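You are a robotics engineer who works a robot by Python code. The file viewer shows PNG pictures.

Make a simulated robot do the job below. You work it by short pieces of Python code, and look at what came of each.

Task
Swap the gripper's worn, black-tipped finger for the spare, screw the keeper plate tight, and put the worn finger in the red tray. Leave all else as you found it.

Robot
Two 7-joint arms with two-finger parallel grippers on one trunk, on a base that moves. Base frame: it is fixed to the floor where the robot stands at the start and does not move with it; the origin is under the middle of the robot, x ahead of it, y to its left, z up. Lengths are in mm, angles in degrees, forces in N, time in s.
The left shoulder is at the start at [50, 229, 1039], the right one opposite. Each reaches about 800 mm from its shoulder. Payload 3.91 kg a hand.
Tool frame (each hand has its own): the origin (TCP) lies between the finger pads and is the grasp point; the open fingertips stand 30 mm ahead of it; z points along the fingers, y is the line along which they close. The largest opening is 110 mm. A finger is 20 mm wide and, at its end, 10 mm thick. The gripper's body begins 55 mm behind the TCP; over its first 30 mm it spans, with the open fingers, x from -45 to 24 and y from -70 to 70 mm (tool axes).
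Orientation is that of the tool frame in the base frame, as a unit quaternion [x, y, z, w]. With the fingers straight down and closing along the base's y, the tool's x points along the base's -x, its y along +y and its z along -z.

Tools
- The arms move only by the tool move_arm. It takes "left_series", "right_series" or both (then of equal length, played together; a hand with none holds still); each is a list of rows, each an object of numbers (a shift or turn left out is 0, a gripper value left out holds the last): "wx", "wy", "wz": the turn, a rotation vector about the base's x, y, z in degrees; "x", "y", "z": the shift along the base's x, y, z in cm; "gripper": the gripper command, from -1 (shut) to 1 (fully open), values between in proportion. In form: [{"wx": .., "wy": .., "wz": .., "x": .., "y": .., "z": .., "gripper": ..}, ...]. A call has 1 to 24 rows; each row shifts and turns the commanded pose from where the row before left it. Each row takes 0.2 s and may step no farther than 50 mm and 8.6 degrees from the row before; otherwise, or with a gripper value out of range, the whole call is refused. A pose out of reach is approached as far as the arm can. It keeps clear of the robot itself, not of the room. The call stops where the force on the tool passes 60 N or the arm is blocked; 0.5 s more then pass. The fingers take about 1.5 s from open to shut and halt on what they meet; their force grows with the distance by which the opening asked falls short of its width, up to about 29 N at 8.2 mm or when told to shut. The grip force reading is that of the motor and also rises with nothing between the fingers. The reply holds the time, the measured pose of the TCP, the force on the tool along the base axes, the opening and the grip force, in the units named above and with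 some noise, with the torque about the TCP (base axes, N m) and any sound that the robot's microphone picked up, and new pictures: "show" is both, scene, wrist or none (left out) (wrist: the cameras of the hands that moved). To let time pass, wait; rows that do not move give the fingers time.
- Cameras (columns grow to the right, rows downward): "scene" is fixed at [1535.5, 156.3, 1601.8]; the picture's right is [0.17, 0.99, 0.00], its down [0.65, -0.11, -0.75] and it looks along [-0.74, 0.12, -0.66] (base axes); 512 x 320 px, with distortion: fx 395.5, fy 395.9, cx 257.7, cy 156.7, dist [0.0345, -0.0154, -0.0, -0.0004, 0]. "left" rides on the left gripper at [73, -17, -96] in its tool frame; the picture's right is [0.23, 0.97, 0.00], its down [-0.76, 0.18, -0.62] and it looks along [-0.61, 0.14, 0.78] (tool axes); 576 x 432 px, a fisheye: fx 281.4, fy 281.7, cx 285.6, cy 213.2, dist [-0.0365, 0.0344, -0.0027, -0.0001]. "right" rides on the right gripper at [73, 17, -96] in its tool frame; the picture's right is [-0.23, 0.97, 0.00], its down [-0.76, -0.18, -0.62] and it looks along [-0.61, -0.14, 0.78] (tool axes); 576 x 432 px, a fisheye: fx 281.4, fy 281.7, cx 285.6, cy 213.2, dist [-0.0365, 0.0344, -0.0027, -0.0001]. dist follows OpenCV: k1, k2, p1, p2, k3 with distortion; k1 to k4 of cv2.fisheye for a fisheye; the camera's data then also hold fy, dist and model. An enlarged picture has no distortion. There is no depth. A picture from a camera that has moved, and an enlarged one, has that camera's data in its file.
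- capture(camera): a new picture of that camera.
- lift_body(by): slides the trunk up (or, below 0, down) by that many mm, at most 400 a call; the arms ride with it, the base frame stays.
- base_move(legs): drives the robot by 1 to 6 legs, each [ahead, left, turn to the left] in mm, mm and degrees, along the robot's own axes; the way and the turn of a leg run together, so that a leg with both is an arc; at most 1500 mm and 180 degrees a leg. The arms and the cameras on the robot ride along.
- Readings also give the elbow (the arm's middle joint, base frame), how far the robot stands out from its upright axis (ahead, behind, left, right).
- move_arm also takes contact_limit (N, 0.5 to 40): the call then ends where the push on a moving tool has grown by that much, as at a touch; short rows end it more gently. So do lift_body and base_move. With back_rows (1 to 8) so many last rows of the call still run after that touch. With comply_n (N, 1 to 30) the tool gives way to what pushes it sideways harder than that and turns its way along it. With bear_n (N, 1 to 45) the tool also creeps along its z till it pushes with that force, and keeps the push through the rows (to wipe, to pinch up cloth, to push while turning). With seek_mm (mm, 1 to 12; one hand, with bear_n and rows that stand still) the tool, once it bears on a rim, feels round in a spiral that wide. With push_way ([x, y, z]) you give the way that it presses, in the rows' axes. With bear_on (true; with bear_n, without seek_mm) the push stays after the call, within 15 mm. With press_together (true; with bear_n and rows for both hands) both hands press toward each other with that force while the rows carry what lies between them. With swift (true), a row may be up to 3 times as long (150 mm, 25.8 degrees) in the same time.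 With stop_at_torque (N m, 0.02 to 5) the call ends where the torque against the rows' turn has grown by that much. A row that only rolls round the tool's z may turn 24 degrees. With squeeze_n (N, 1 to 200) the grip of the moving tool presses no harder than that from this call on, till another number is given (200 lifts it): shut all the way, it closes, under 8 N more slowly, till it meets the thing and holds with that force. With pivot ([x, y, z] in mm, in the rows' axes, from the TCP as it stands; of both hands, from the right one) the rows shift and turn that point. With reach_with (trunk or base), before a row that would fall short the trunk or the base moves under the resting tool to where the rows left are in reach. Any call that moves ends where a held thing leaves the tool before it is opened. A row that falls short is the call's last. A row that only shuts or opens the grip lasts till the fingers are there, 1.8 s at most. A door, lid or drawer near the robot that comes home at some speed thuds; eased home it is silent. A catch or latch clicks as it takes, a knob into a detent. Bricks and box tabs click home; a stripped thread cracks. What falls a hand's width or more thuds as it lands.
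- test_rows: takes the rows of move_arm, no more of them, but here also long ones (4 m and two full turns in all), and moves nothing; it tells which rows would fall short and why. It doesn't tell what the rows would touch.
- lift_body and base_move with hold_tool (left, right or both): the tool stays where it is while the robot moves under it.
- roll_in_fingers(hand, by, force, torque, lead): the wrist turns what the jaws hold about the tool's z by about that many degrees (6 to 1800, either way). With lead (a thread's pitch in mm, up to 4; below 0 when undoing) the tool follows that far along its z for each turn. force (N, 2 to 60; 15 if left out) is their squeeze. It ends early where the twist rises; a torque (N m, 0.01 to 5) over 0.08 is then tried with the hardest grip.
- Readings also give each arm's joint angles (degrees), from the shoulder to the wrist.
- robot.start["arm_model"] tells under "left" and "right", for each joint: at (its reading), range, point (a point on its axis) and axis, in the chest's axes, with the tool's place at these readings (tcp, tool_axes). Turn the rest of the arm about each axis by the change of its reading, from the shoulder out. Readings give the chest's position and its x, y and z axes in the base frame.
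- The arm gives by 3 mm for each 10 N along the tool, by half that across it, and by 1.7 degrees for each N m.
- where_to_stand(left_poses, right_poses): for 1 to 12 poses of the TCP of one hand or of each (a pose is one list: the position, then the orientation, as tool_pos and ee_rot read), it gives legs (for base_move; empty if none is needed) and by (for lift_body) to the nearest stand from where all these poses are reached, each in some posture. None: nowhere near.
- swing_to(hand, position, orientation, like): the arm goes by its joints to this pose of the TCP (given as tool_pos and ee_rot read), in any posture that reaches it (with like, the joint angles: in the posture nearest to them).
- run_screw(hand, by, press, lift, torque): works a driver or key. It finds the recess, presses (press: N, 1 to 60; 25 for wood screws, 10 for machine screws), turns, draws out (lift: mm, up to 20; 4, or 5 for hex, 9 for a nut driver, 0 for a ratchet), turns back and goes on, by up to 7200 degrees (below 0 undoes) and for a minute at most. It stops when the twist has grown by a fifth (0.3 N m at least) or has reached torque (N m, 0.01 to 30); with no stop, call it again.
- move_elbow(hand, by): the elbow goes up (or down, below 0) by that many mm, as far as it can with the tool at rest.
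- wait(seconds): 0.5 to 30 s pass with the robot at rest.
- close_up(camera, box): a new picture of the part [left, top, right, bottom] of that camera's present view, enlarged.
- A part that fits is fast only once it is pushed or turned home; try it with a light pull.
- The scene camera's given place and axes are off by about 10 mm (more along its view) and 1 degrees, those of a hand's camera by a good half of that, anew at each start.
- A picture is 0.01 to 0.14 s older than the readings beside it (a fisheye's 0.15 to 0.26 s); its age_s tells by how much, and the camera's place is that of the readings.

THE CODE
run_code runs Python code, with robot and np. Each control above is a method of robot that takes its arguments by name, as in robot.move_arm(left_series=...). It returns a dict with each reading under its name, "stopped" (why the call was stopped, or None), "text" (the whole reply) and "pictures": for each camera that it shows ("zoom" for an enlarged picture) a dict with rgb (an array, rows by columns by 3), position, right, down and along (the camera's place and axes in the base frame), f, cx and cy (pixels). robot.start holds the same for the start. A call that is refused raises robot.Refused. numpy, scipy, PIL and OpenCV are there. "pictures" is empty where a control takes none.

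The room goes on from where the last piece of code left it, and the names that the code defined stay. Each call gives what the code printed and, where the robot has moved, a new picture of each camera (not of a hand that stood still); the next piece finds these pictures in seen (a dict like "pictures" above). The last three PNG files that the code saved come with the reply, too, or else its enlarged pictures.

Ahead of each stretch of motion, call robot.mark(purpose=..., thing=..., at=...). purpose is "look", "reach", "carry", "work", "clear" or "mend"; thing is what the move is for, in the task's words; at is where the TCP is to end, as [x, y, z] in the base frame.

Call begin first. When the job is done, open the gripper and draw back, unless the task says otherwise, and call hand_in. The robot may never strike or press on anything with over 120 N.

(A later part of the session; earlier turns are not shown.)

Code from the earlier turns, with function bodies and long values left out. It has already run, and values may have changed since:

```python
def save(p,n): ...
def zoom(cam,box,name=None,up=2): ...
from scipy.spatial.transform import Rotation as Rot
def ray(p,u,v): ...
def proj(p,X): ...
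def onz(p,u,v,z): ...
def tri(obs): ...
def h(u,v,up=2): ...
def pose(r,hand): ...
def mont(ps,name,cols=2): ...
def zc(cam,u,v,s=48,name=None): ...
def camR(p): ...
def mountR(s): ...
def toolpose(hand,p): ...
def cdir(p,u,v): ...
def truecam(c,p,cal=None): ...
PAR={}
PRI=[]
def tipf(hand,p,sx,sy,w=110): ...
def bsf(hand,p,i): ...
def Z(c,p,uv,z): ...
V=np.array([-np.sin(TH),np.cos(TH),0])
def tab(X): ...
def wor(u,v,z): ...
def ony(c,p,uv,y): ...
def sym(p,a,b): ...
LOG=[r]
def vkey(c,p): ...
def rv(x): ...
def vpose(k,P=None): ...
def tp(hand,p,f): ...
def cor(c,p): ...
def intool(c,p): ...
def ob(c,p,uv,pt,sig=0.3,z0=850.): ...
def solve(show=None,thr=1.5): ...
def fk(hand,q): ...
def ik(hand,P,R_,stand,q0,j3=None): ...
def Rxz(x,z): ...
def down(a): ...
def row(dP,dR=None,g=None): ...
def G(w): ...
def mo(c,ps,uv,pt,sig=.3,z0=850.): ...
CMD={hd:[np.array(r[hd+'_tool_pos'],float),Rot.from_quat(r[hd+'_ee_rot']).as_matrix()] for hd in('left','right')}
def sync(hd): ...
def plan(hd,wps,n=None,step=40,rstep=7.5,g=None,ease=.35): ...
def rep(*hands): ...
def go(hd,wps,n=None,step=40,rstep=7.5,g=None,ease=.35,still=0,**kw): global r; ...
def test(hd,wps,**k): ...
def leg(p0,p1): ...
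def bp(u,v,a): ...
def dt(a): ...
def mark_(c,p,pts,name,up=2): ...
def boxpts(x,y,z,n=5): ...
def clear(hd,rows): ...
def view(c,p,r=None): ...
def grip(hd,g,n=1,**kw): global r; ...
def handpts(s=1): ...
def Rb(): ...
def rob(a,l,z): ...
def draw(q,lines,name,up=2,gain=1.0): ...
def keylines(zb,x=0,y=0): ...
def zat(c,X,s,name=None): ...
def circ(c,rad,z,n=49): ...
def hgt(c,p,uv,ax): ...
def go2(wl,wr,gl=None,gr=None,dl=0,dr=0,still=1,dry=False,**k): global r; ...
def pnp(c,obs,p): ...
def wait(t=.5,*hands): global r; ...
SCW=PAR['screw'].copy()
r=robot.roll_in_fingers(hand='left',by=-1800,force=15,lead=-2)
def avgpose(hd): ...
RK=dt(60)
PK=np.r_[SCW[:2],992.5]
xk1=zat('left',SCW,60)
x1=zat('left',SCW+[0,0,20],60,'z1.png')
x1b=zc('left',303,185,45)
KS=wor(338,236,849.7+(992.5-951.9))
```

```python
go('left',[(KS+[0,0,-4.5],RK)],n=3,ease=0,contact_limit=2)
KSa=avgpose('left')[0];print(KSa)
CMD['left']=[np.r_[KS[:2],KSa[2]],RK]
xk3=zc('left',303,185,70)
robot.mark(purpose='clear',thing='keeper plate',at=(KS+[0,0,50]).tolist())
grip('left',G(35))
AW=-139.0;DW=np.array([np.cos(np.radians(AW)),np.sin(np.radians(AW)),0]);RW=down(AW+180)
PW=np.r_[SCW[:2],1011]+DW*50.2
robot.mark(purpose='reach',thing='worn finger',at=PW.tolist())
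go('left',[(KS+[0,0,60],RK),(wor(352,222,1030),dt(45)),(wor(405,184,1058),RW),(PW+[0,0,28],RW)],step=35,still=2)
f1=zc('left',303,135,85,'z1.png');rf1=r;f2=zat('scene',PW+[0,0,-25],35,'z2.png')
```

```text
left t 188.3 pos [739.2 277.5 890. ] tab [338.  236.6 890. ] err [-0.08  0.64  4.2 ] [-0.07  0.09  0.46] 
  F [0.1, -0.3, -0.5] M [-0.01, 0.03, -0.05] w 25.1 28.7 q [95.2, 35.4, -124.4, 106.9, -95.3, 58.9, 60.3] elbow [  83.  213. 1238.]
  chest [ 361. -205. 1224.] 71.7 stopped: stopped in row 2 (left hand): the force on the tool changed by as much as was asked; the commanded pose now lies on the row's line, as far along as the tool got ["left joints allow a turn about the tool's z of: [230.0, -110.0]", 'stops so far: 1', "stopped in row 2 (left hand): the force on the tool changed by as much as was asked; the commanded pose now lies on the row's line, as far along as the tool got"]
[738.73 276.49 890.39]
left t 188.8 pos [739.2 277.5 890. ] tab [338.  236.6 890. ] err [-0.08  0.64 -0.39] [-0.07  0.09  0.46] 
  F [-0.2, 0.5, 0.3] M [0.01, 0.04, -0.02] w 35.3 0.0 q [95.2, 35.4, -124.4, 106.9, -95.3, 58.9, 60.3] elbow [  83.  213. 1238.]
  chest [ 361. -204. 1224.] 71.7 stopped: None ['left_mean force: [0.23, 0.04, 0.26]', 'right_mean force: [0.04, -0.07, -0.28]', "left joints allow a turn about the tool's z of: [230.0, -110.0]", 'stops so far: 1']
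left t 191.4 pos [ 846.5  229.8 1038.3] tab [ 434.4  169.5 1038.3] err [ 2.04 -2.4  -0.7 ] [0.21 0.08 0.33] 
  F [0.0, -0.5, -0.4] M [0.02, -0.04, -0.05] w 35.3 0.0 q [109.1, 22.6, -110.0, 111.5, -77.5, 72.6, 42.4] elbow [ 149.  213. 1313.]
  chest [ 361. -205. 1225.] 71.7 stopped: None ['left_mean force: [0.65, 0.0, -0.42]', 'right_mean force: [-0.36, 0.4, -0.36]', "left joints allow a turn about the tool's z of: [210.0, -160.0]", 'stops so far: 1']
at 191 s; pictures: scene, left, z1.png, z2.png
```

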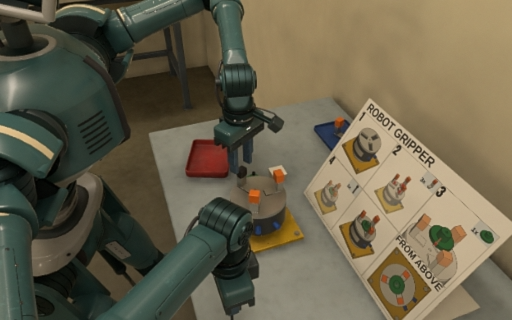

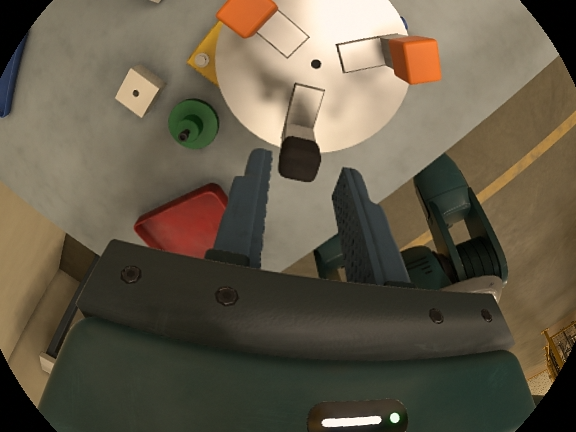

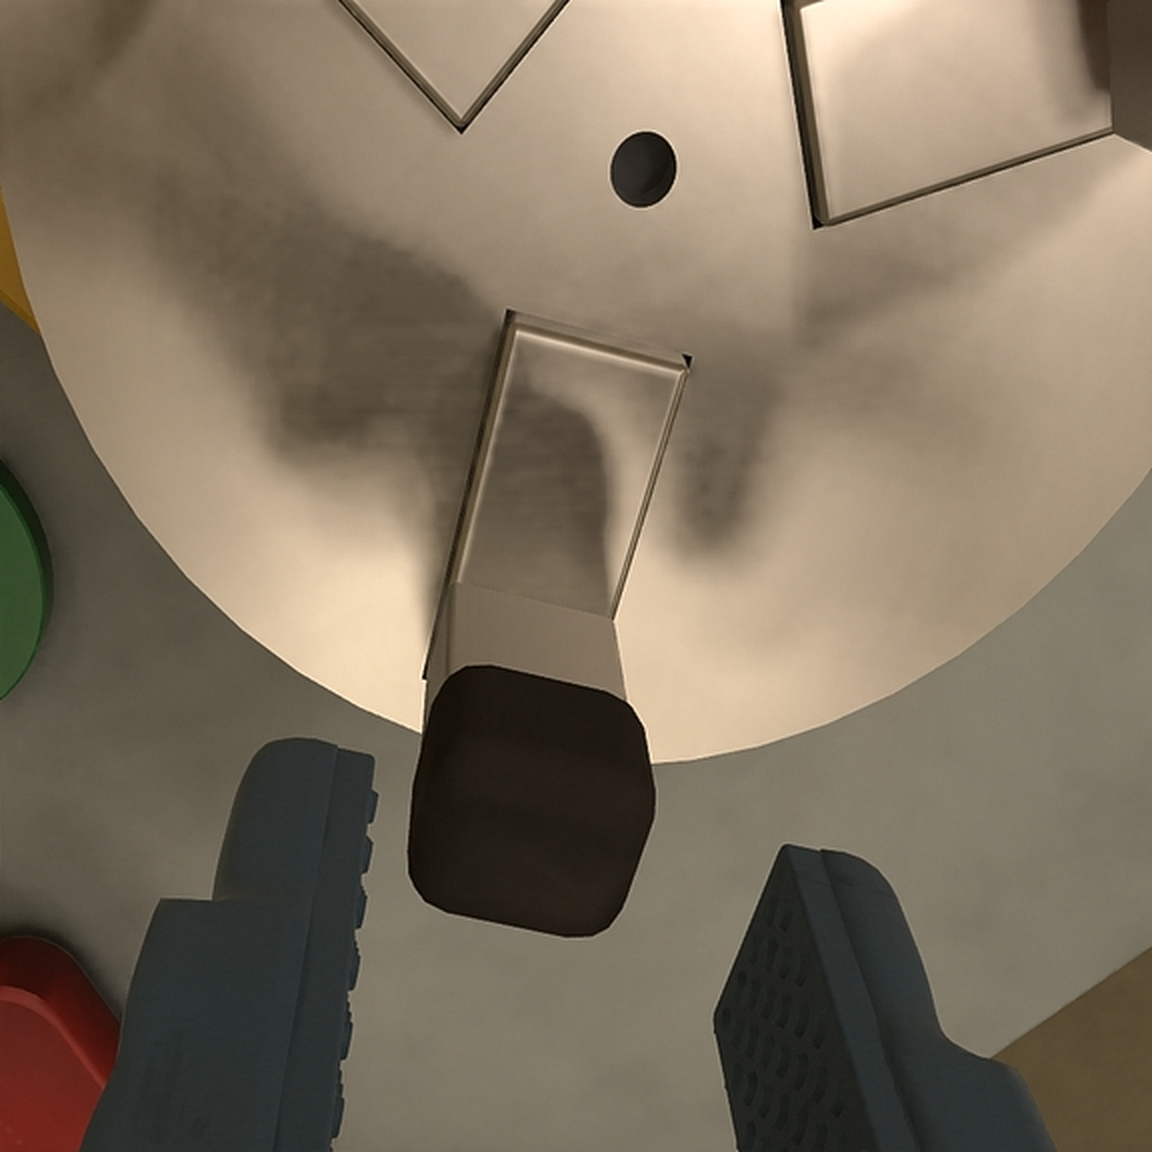

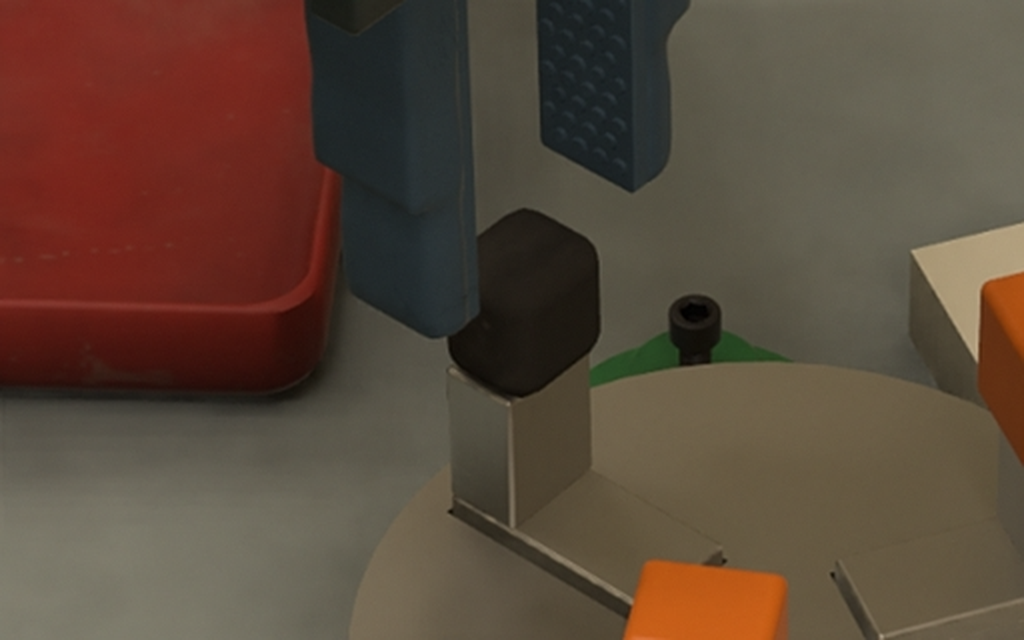

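```python
view('left',f1,r)
ob('left',f1,h(643.5,169),lambda P:np.r_[P['screw'][:2],P['pk1'][2]],.12)
for n,uv in [('in2',(507,309)),('in1',(692,355)),('pk2',(422,679)),('in3',(461,135)),('in6',(813,229))]: ob('left',f1,h(*uv),n,.12,948)
ob('scene',f2,h(727,561),'in2',.3);ob('scene',f2,h(830,574),'in3',.3);ob('scene',f2,h(447,511),'pk1',.3)
PRI.append(lambda P:[(P['pk1'][2]-P[k][2])/.05 for k in('in1','in2','in3','in6')])
y2=[zat('left',PAR[n],18) for n in('b4','wbh','pk5')]+[zat('left',KS+[0,0,-20],30)];mont(y2,'z1.png')
```

```text
at 191 s; pictures: z1.png
```

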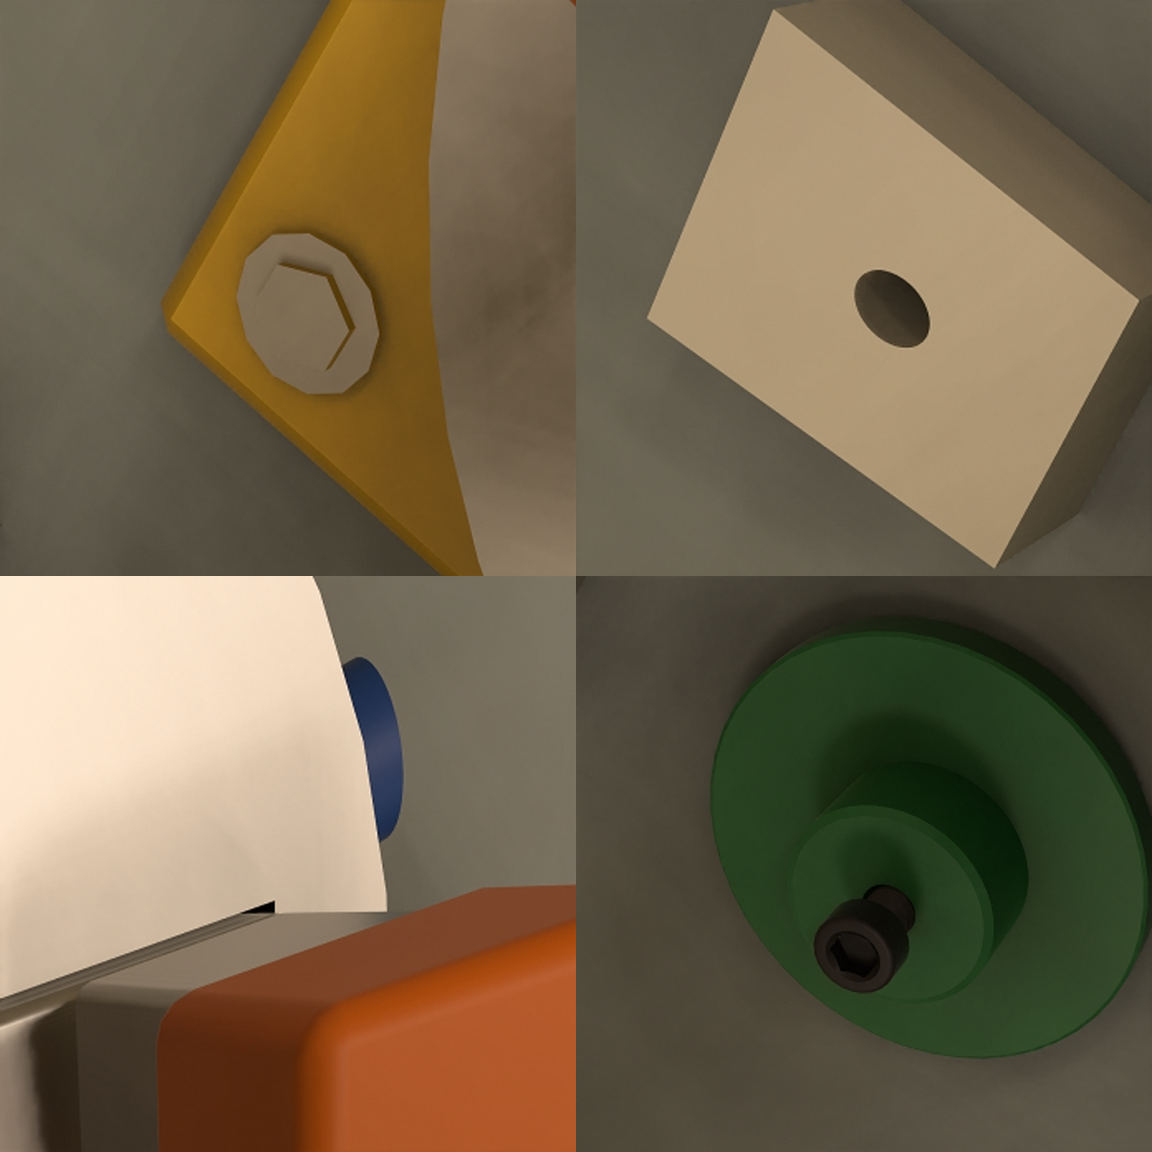

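```python
for n,uv in [('b4',(308,314)),('wbh',(892,309)),('wb3',(773,9)),('wb2',(647,318)),('wb1',(995,568)),('pk5',(275,900))]: mo('left',y2,uv,n,.15)
solve(['screw','pk1','pk2','in1','in2','in3','in6'])
SCW=PAR['screw'].copy()
def polar(k,A):
    d=PAR[k]-SCW;a=np.radians(A);return np.array([d[0]*np.cos(a)+d[1]*np.sin(a),-d[0]*np.sin(a)+d[1]*np.cos(a)])
for k,A in [('pk1',AW),('pk2',AW),('in1',AW),('in2',AW),('pk3',AW+240),('pk4',AW+240),('in3',AW+240),('pk5',AW+120),('in6',AW+120)]: print(k,polar(k,A))
t_,R_=vpose(vkey('left',f1));PW=np.r_[SCW[:2],1011]+DW*50.2
off=t_-CMD['left'][0];print('true-cmd',off,np.degrees(Rot.from_matrix(R_@RW.T).as_rotvec()))
CMD['left']=[CMD['left'][0]+off*.8,RW]
go('left',[(PW,RW)],n=4,still=2,g=G(30))
f3=zc('left',303,150,85,'z1.png')
```

```text
scene [ 1.45 -0.12 -0.16  0.1  -7.38  6.51] +- [0.08 0.06 0.06 1.16 1.51 1.31]
left [ 0.11 -1.02 -0.25 -6.95  0.61  0.99] +- [0.05 0.04 0.03 0.12 0.35 0.45]
right [-0.25 -0.75 -0.03  0.66  4.24  4.88] +- [0.05 0.04 0.03 0.11 0.35 0.45]
screw [882.39 265.07 983.89] +- [0.3  0.24 0.53]
pk1 [845.18 219.18 948.13] +- [0.31 0.25 0.53]
pk2 [831.77 234.67 948.19] +- [0.28 0.24 0.53]
in1 [877.42 247.12 948.13] +- [0.32 0.28 0.53]
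in2 [863.79 262.56 948.14] +- [0.31 0.27 0.53]
in3 [869.15 278.37 948.13] +- [0.31 0.27 0.53]
in6 [893.7  250.23 948.13] +- [0.33 0.28 0.53]
outliers [(150, 'left', 'screw', 0.2), (154, 'right', 'pk6', 1.28), (161, 'left', 'pk1', 0.38)]
pk1 [58.19 10.22]
pk2 [ 58.15 -10.27]
in1 [15.53 10.29]
in2 [ 15.69 -10.31]
pk3 [58.34 10.06]
pk4 [ 58.15 -10.27]
in3 [15.57 10.46]
pk5 [58.28 10.18]
in6 [ 15.53 -10.35]
true-cmd [ 1.92 -1.42 -0.16] [0.17 0.14 0.25]
left t 192.6 pos [ 841.9  232.  1010.9] tab [ 430.3  172.5 1010.9] err [-2.6  -0.14 -0.1 ] [0.21 0.08 0.33] 
  F [0.3, 0.0, -1.6] M [0.04, -0.01, 0.03] w 30.2 0.0 q [106.2, 22.4, -112.3, 111.5, -81.3, 70.1, 43.1] elbow [ 151.  218. 1301.]
  chest [ 361. -205. 1225.] 71.7 stopped: None ['left_mean force: [0.17, 0.34, -0.24]', 'right_mean force: [0.05, -0.63, 0.15]', "left joints allow a turn about the tool's z of: [210.0, -130.0]", 'stops so far: 1']
at 193 s; pictures: scene, left, z1.png
```

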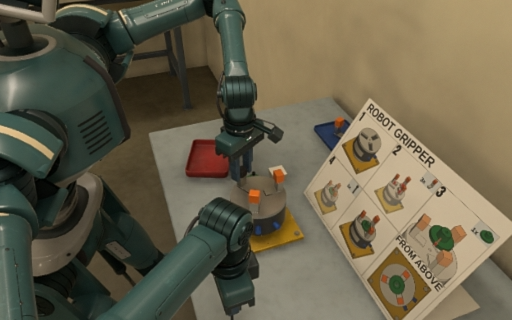

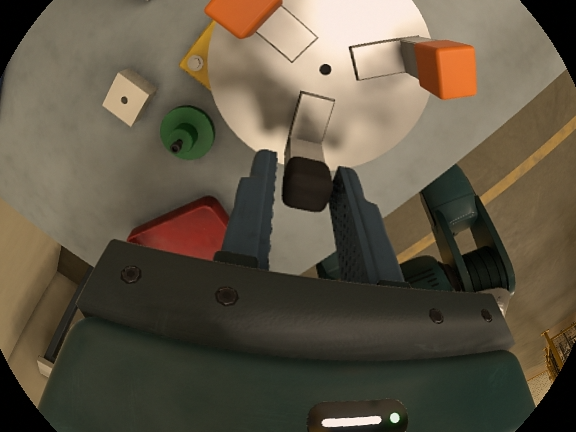

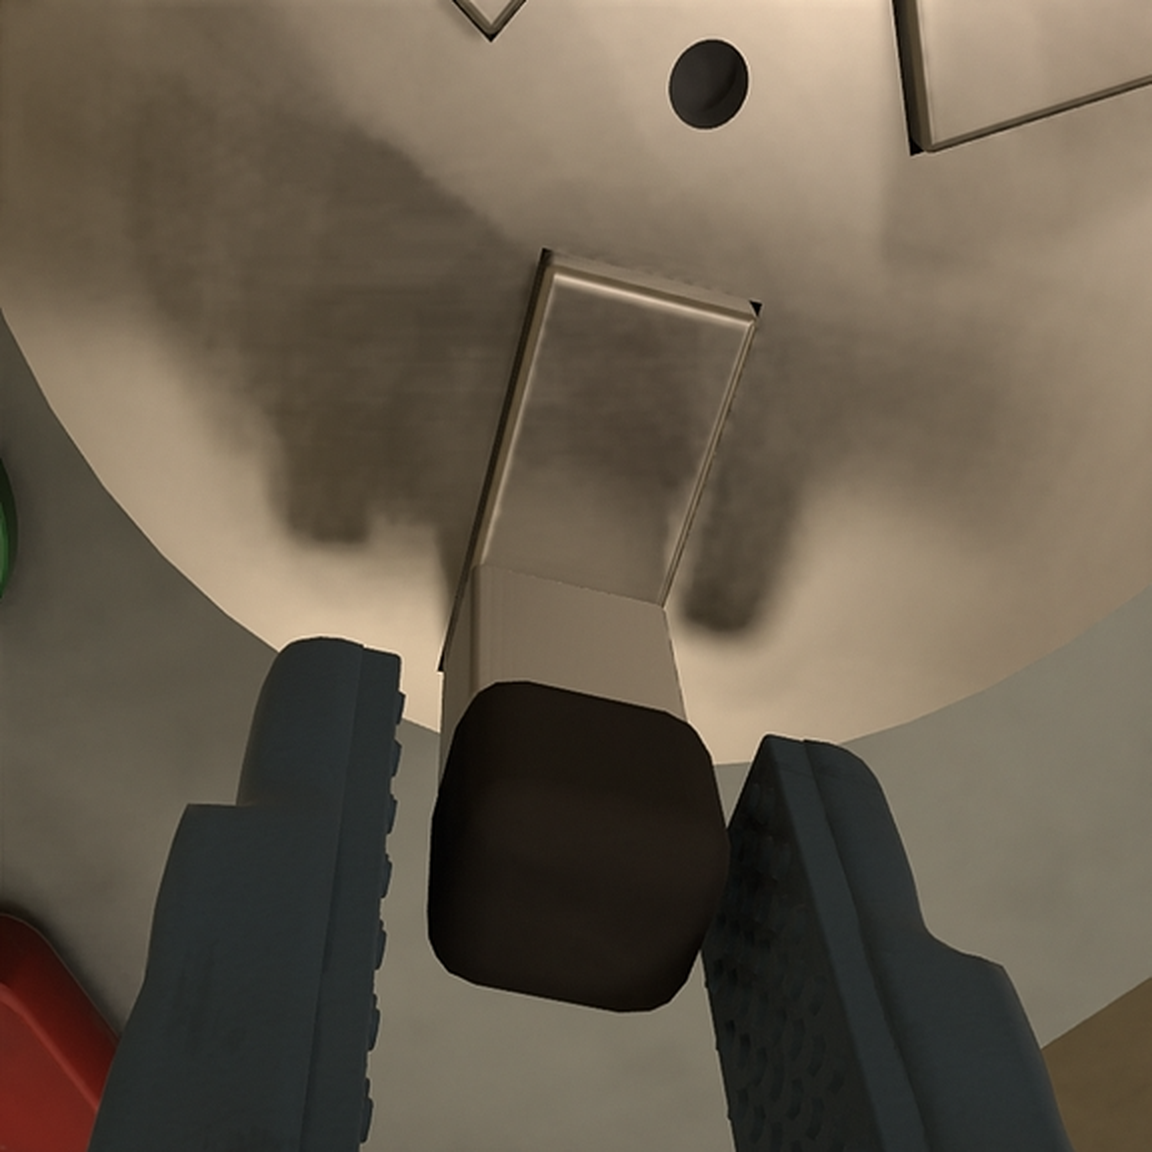

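```python
HOLE=np.r_[SCW[:2],PAR['pk1'][2]]
t_,R_=pnp('left',[(f3,h(708.5,83.5),HOLE),(f3,h(542,248),PAR['in2']),(f3,h(763,302),PAR['in1']),(f3,h(437,670),PAR['pk2']),(f3,h(491,41),PAR['in3']),(f3,h(910,156),PAR['in6'])],f3)
print(t_,t_-PW,RW.T@(PW-t_),np.degrees(Rot.from_matrix(R_@RW.T).as_rotvec()),toolpose('left',f3)[0])
dy=(RW.T@(PW-t_))[1]
if abs(dy)>.7: go('left',[(PW+RW[:,1]*dy*.7,RW)],n=1,g=G(25));CMD['left'][0]=PW.copy()
grip('left',-1)
TP=wor(222,152,849.7+3+(1011-939.5))
robot.mark(purpose='carry',thing='worn finger',at=TP.tolist())
go('left',[(PW+[0,0,16],RW)],n=5,ease=0,contact_limit=30)
f4=zc('left',303,150,85,'z1.png');zat('scene',PW+[0,0,-35],35,'z2.png')
```

```text
pnp d [ 0.    0.01  0.13  0.68  1.25 -0.1 ] res 0.09538574170649383
[ 843.61  231.85 1010.71] [-0.9  -0.29 -0.29] [ 0.87  0.37 -0.29] [-0.    0.14  0.37] [ 842.92  230.6  1010.8 ]
left t 193.4 pos [ 842.1  231.9 1011. ] tab [ 430.5  172.4 1011. ] err [-2.4  -0.24  0.  ] [0.   0.   0.11] 
  F [-0.3, 0.3, 1.2] M [-0.04, -0.02, -0.01] w 21.2 29.0 q [106.2, 22.4, -112.3, 111.5, -81.2, 70.1, 43.1] elbow [ 151.  218. 1301.]
  chest [ 361. -205. 1225.] 71.7 stopped: None ['left_mean force: [0.25, -0.48, -0.25]', 'right_mean force: [0.03, -0.02, -0.29]', "left joints allow a turn about the tool's z of: [210.0, -130.0]", 'stops so far: 1']
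left t 194.9 pos [ 842.6  232.5 1028.3] tab [ 431.1  172.9 1028.3] err [-1.9   0.36  1.3 ] [0.11 0.04 0.11] 
  F [0.3, 0.0, -0.3] M [0.02, -0.02, 0.02] w 21.2 29.2 q [107.7, 22.9, -110.8, 111.6, -79.3, 71.8, 42.4] elbow [ 148.  213. 1308.]
  chest [ 361. -204. 1225.] 71.7 stopped: None ["left joints allow a turn about the tool's z of: [210.0, -150.0]", 'stops so far: 1']
at 195 s; pictures: scene, left, z1.png, z2.png
```

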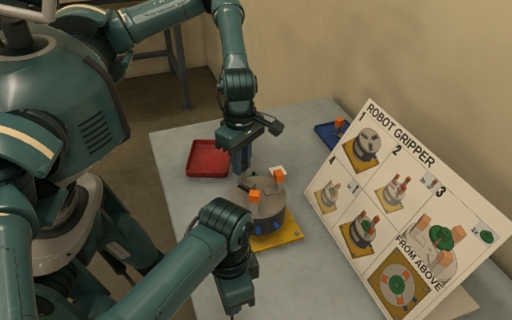

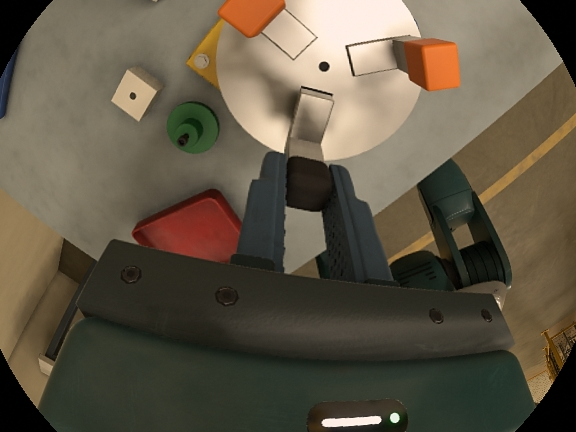

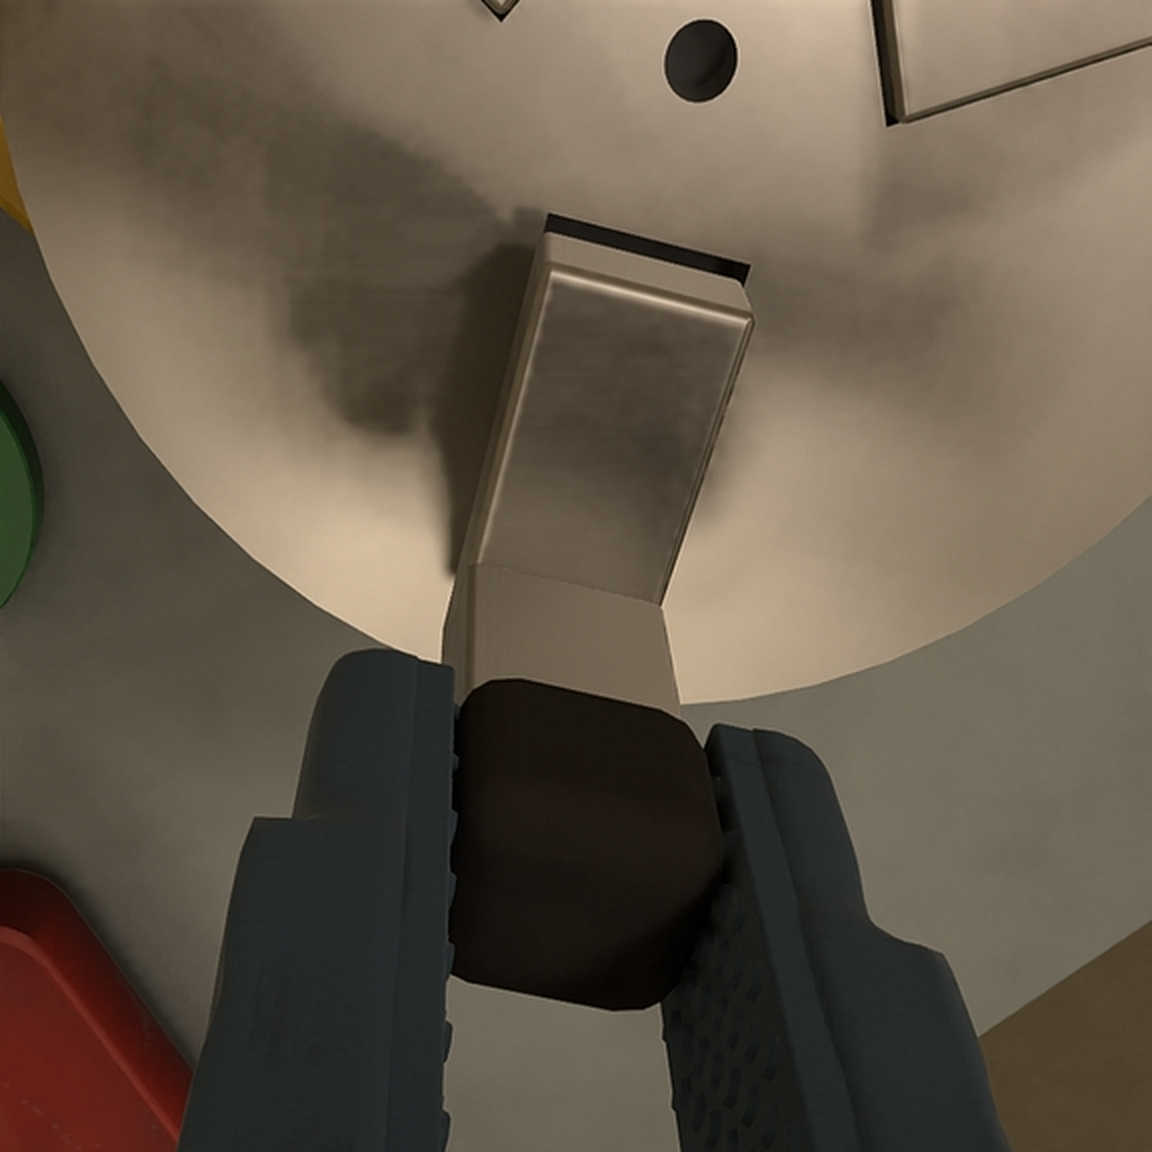

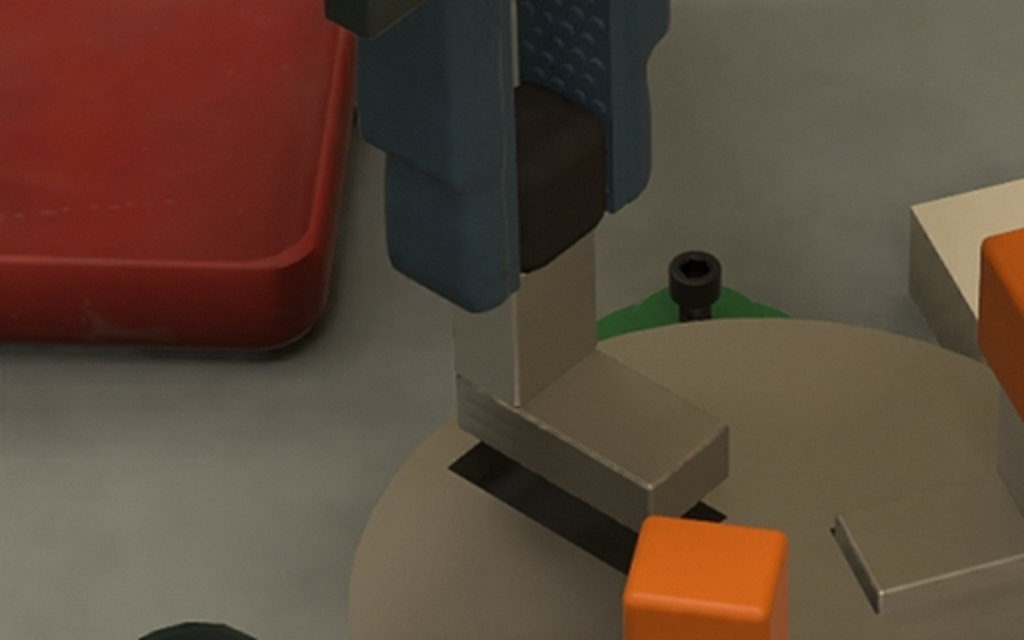

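```python
TP=wor(208,148,925.2);RT=dt(30)
robot.mark(purpose='carry',thing='worn finger',at=TP.tolist())
w=[(wor(385,162,1034),RT),(wor(250,150,990),RT),(TP+[0,0,5],RT)]
test('left',w+[(TP,RT)])
go('left',w,step=35)
go('left',[(TP+[0,0,-6],RT)],n=8,ease=0,contact_limit=2.5)
zat('scene',TP+[0,0,-45],45,'z1.png');s1=zat('scene',PW+[0,0,-63]-13*DW,25,'z2.png')
```

```text
every row is in reach
left t 197.6 pos [626.4 165.2 928.9] tab [206.  147.7 928.9] err [-1.86 -0.66 -1.3 ] [-0.15  0.07  0.32] 
  F [1.1, 0.4, -1.1] M [0.02, 0.01, -0.01] w 21.2 29.0 q [98.6, 69.2, -125.5, 137.2, -108.8, 69.5, 29.0] elbow [ -70.  123. 1230.]
  chest [ 359. -204. 1222.] 71.7 stopped: None ["left joints allow a turn about the tool's z of: [200.0, -140.0]", 'stops so far: 1']
left t 199.3 pos [626.6 167.4 923.9] tab [206.7 149.8 923.9] err [-1.66  1.54  4.7 ] [0.07 0.15 0.21] 
  F [0.4, -0.1, 0.6] M [-0.01, -0.03, 0.03] w 21.2 29.0 q [93.7, 69.4, -121.3, 136.5, -110.1, 70.3, 28.7] elbow [ -74.  123. 1221.]
  chest [ 362. -204. 1224.] 71.7 stopped: stopped in row 6 (left hand): the force on the tool changed by as much as was asked; the commanded pose now lies on the row's line, as far along as the tool got ["left joints allow a turn about the tool's z of: [200.0, -140.0]", 'stops so far: 1', "stopped in row 6 (left hand): the force on the tool changed by as much as was asked; the commanded pose now lies on the row's line, as far along as the tool got"]
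at 199 s; pictures: scene, left, z1.png, z2.png
```

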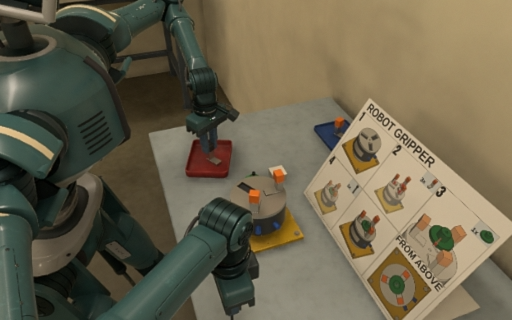

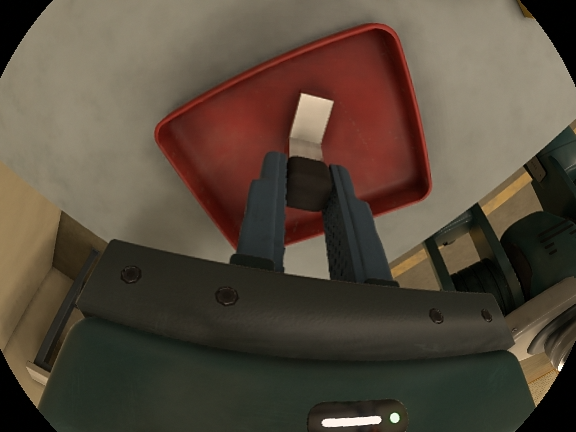

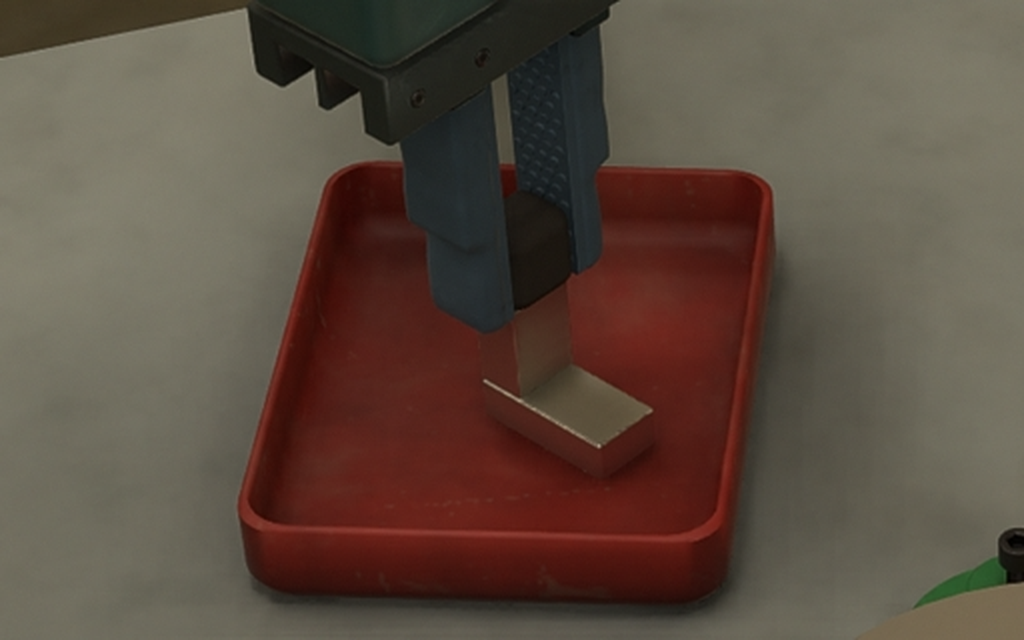

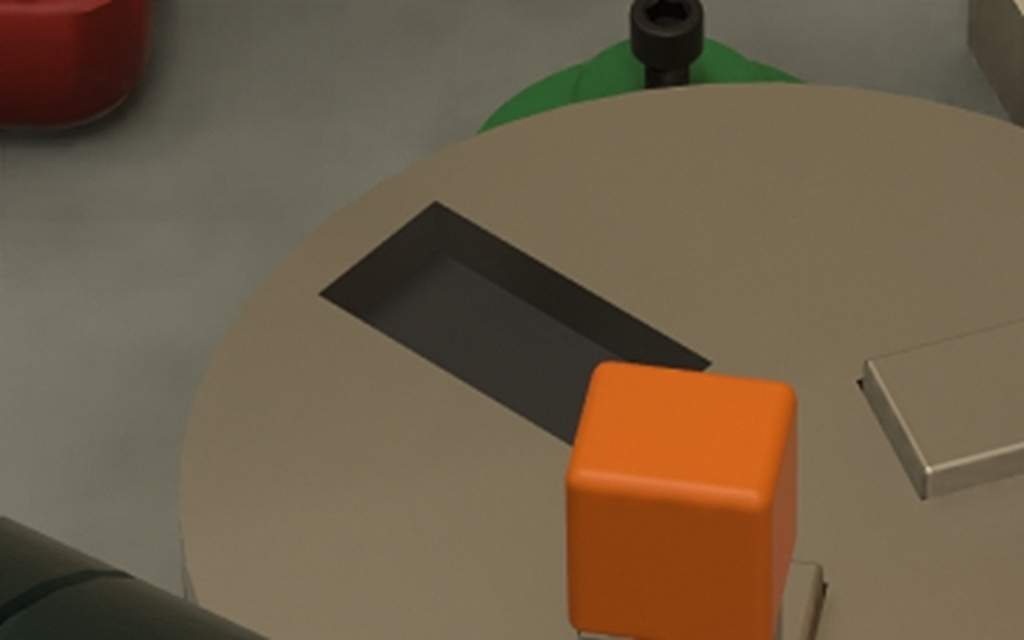

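```python
CMD['left']=[np.r_[TP[:2],924.3],RT]
robot.mark(purpose='clear',thing='worn finger',at=(TP+[0,0,45]).tolist())
grip('left',G(34))
DS=PAR['sp2']-PAR['sp1'];DS[2]=0;DS/=np.linalg.norm(DS);AS=np.degrees(np.arctan2(DS[1],DS[0]))
PSP=(PAR['sp1']+PAR['sp3'])/2+7.3*DS;PSP[2]=924.6;print(PSP,AS,tab(PSP))
robot.mark(purpose='reach',thing='spare finger',at=PSP.tolist())
p0=np.array(r['robot x, y, heading']);p1=np.array(bp(365,-145,66));dR=rv([0,0,p0[2]-p1[2]])
pre=np.r_[p0[:2],0]+dR@(PSP+[0,0,48]-12*V-np.r_[p1[:2],0])
go('left',[(TP+[0,0,42],RT),(wor(195,230,990),RT),(pre,dR@down(AS))],step=38)
r=robot.base_move(legs=[leg(p0,p1)]);LOG.append(r);wait(.5)
for hd in('left','right'): CMD[hd]=avgpose(hd)
rep('left','right')
g1=zat('left',PSP+[0,0,-45]+10*DS,55,'z1.png');rg1=r
```

```text
left t 199.9 pos [627.4 166.5 925.2] tab [207.3 148.8 925.2] err [-0.86  0.64  0.9 ] [0.07 0.15 0.21] 
  F [-0.5, 0.7, 0.9] M [-0.02, 0.01, -0.01] w 34.0 0.0 q [93.8, 69.7, -121.3, 136.5, -110.1, 70.3, 28.5] elbow [ -73.  122. 1222.]
  chest [ 362. -204. 1224.] 71.7 stopped: None ['left_mean force: [-0.09, -0.11, 0.36]', 'right_mean force: [-0.2, 0.17, -0.3]', "left joints allow a turn about the tool's z of: [200.0, -140.0]", 'stops so far: 1']
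[569.54 570.25 924.6 ] 31.09766422461477 [226.81 556.19 924.6 ]
left t 203.3 pos [514.3 472.1 971.3] tab [154.  470.3 971.3] err [-0.77  0.41 -1.3 ] [-0.11 -0.04 -0.07] 
  F [-0.4, -0.5, -0.6] M [-0.03, 0.0, 0.0] w 34.0 0.0 q [93.2, 44.5, -110.8, 55.3, -77.2, 76.2, -37.0] elbow [  39.  200. 1230.]
  chest [ 360. -204. 1223.] 71.7 stopped: None ["left joints allow a turn about the tool's z of: [130.0, -210.0]", 'stops so far: 1']
  chest [ 364. -166. 1223.] 68.0 stopped: None ['left_mean force: [0.22, -0.44, -0.21]', 'right_mean force: [-0.33, -0.02, -0.45]', 'stops so far: 2']
left t 207.2 pos [552.  533.  971.5] tab [202.5 522.9 971.5] err [-1.13  0.22 -0.6 ] [ 0.04 -0.02  0.05] 
  F [-0.1, -0.2, 0.2] M [-0.01, 0.03, 0.05] w 34.0 0.1 q [93.2, 44.4, -110.8, 55.3, -77.2, 76.2, -37.0] elbow [  69.  261. 1232.]
right t 207.2 pos [1175.2  190.   990.1] tab [749.6  68.3 990.1] err [-0.37  0.25  0.28] [-0.03  0.01  0.06] 
  F [0.4, -0.3, -0.6] M [-0.02, 0.0, 0.02] w 4.3 29.1 q [77.6, 68.4, -84.8, 124.8, -97.1, 87.5, -142.0] elbow [ 902. -191. 1196.]
  chest [ 364. -166. 1223.] 68.0 stopped: None ['left_mean force: [0.22, -0.44, -0.21]', 'right_mean force: [-0.33, -0.02, -0.45]', 'stops so far: 2']
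at 207 s; pictures: scene, right, left, z1.png
```

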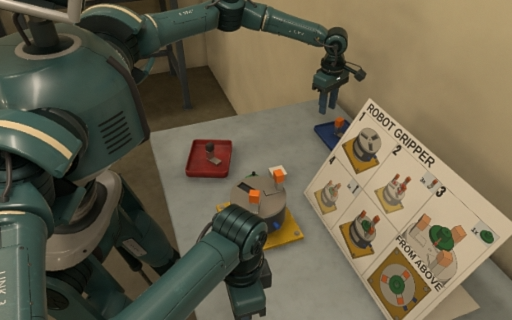

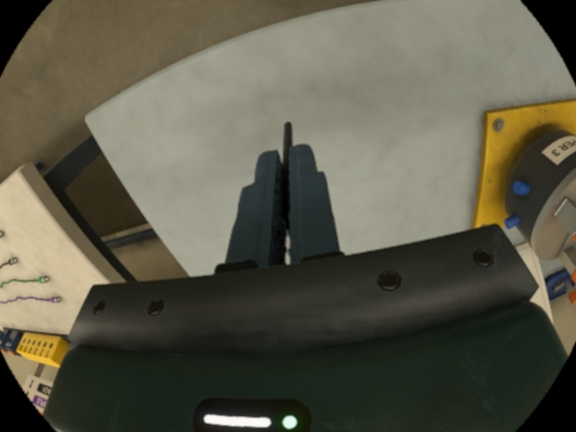

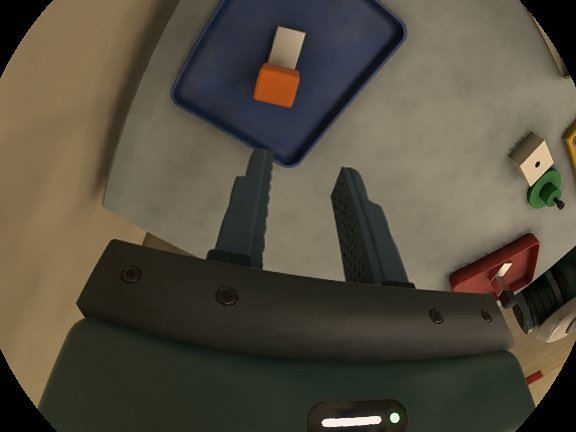

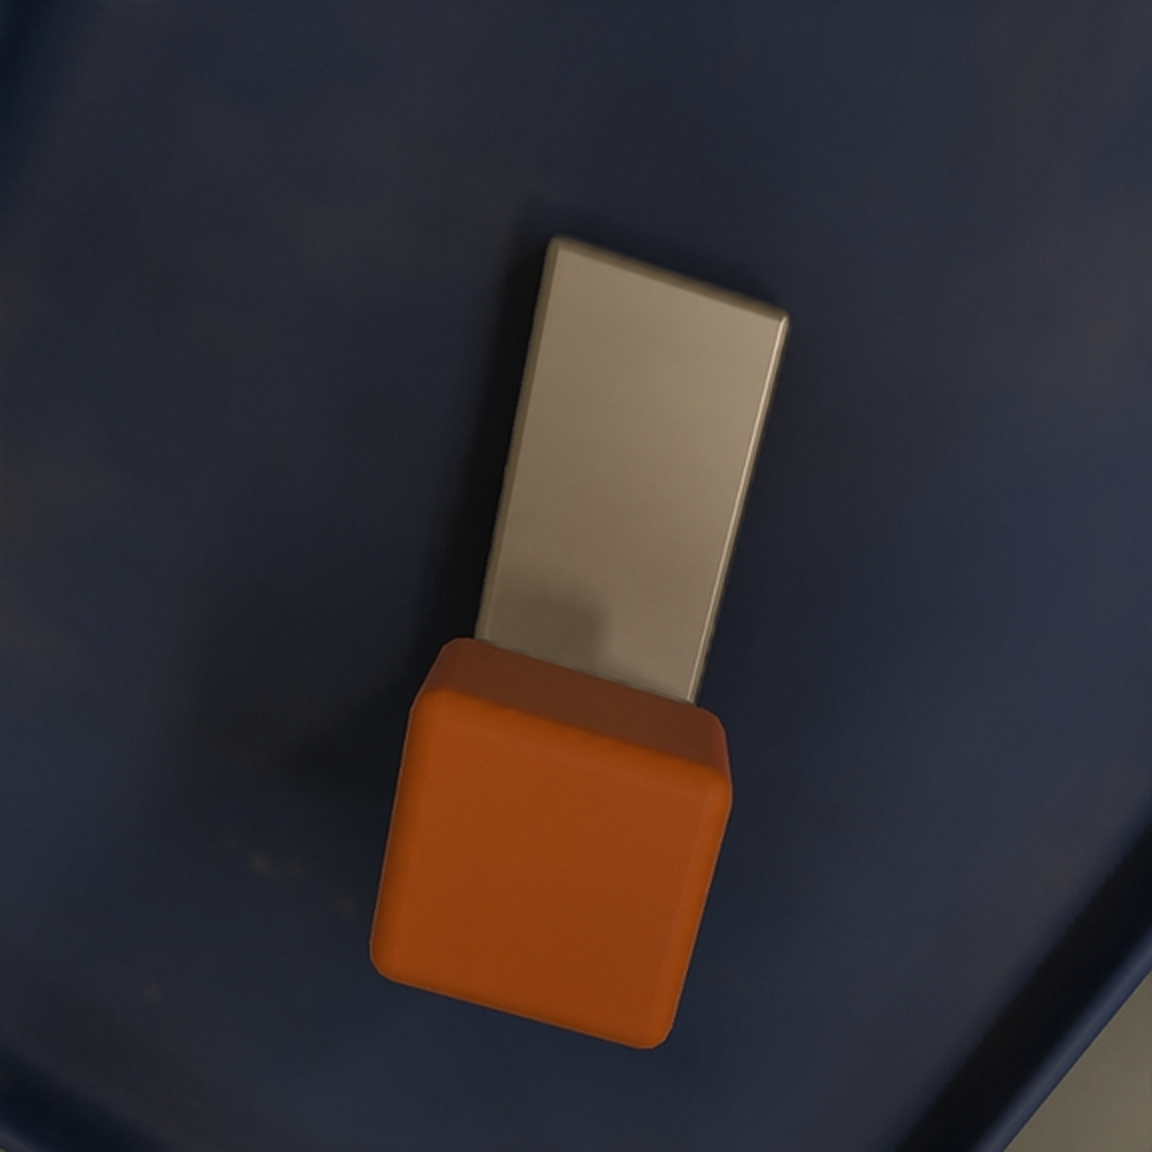

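```python
print(LOG[-2]['text'][-420:])
a=Z('left',g1,h(553,233),865.8);b=Z('left',g1,h(790,313),865.8);c=Z('left',g1,h(475,635),865.8);d=Z('left',g1,h(696,700),865.8)
D1=(a-c+b-d);D1/=np.linalg.norm(D1);print(np.linalg.norm(a-b),np.degrees(np.arctan2(D1[1],D1[0])),(a+b)/2-34.3*D1,PSP)
test('left',[(PSP+[0,0,32],down(AS)),(PSP,down(AS))])
```

```text
bow: [1374.0, -35.7, 1196.1]
trunk travel left (down, up): [-443.0, 60.0]
robot x, y, heading: [837.4, -109.2, 78.9]
stands out: [666.0, 295.0, 500.0, 573.0]
chest position: [840.4, -112.8, 1223.4]
chest axes: [[0.194, 0.981, 0.0], [-0.981, 0.194, 0.0], [0.0, 0.0, 1.0]]
stops so far: 2
stopped in leg 1: the robot was blocked (the scanner: something stands in the base's way); the commanded pose is now the measured one
19.29947753621833 30.959730572505322 [570.7  570.69 865.8 ] [569.54 570.25 924.6 ]
every row is in reach
at 207 s; pictures: scene
```

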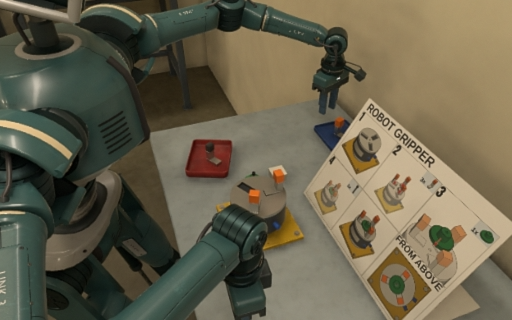

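```python
RSP=down(31.0);PSP2=PSP+[0.8,0.3,-0.5]
go('left',[(PSP2+[0,0,32],RSP),(PSP2,RSP)],step=20,still=2)
g2=zc('left',303,150,85)
def rect(x0,x1,y0,y1,z): return np.array([[x0,y0,z],[x1,y0,z],[x1,y1,z],[x0,y1,z],[x0,y0,z]])
draw(intool('left',g2),[rect(-7.7,34.3,-10,10,58.5)],'z1.png',gain=1.3)
```

```text
left t 208.8 pos [569.8 569.7 924.2] tab [227.  555.6 924.2] err [-0.54 -0.85  0.1 ] [-0.06  0.22 -0.04] 
  F [-0.6, -0.1, -0.7] M [0.01, 0.02, 0.04] w 34.0 0.1 q [83.3, 29.2, -107.7, 27.7, -74.1, 75.4, -50.5] elbow [ 148.  275. 1187.]
  chest [ 364. -166. 1223.] 68.0 stopped: None ['left_mean force: [-0.07, -0.06, 0.07]', 'right_mean force: [0.46, 0.05, -0.09]', "left joints allow a turn about the tool's z of: [120.0, -220.0]", 'stops so far: 2']
at 209 s; pictures: scene, left, z1.png
```

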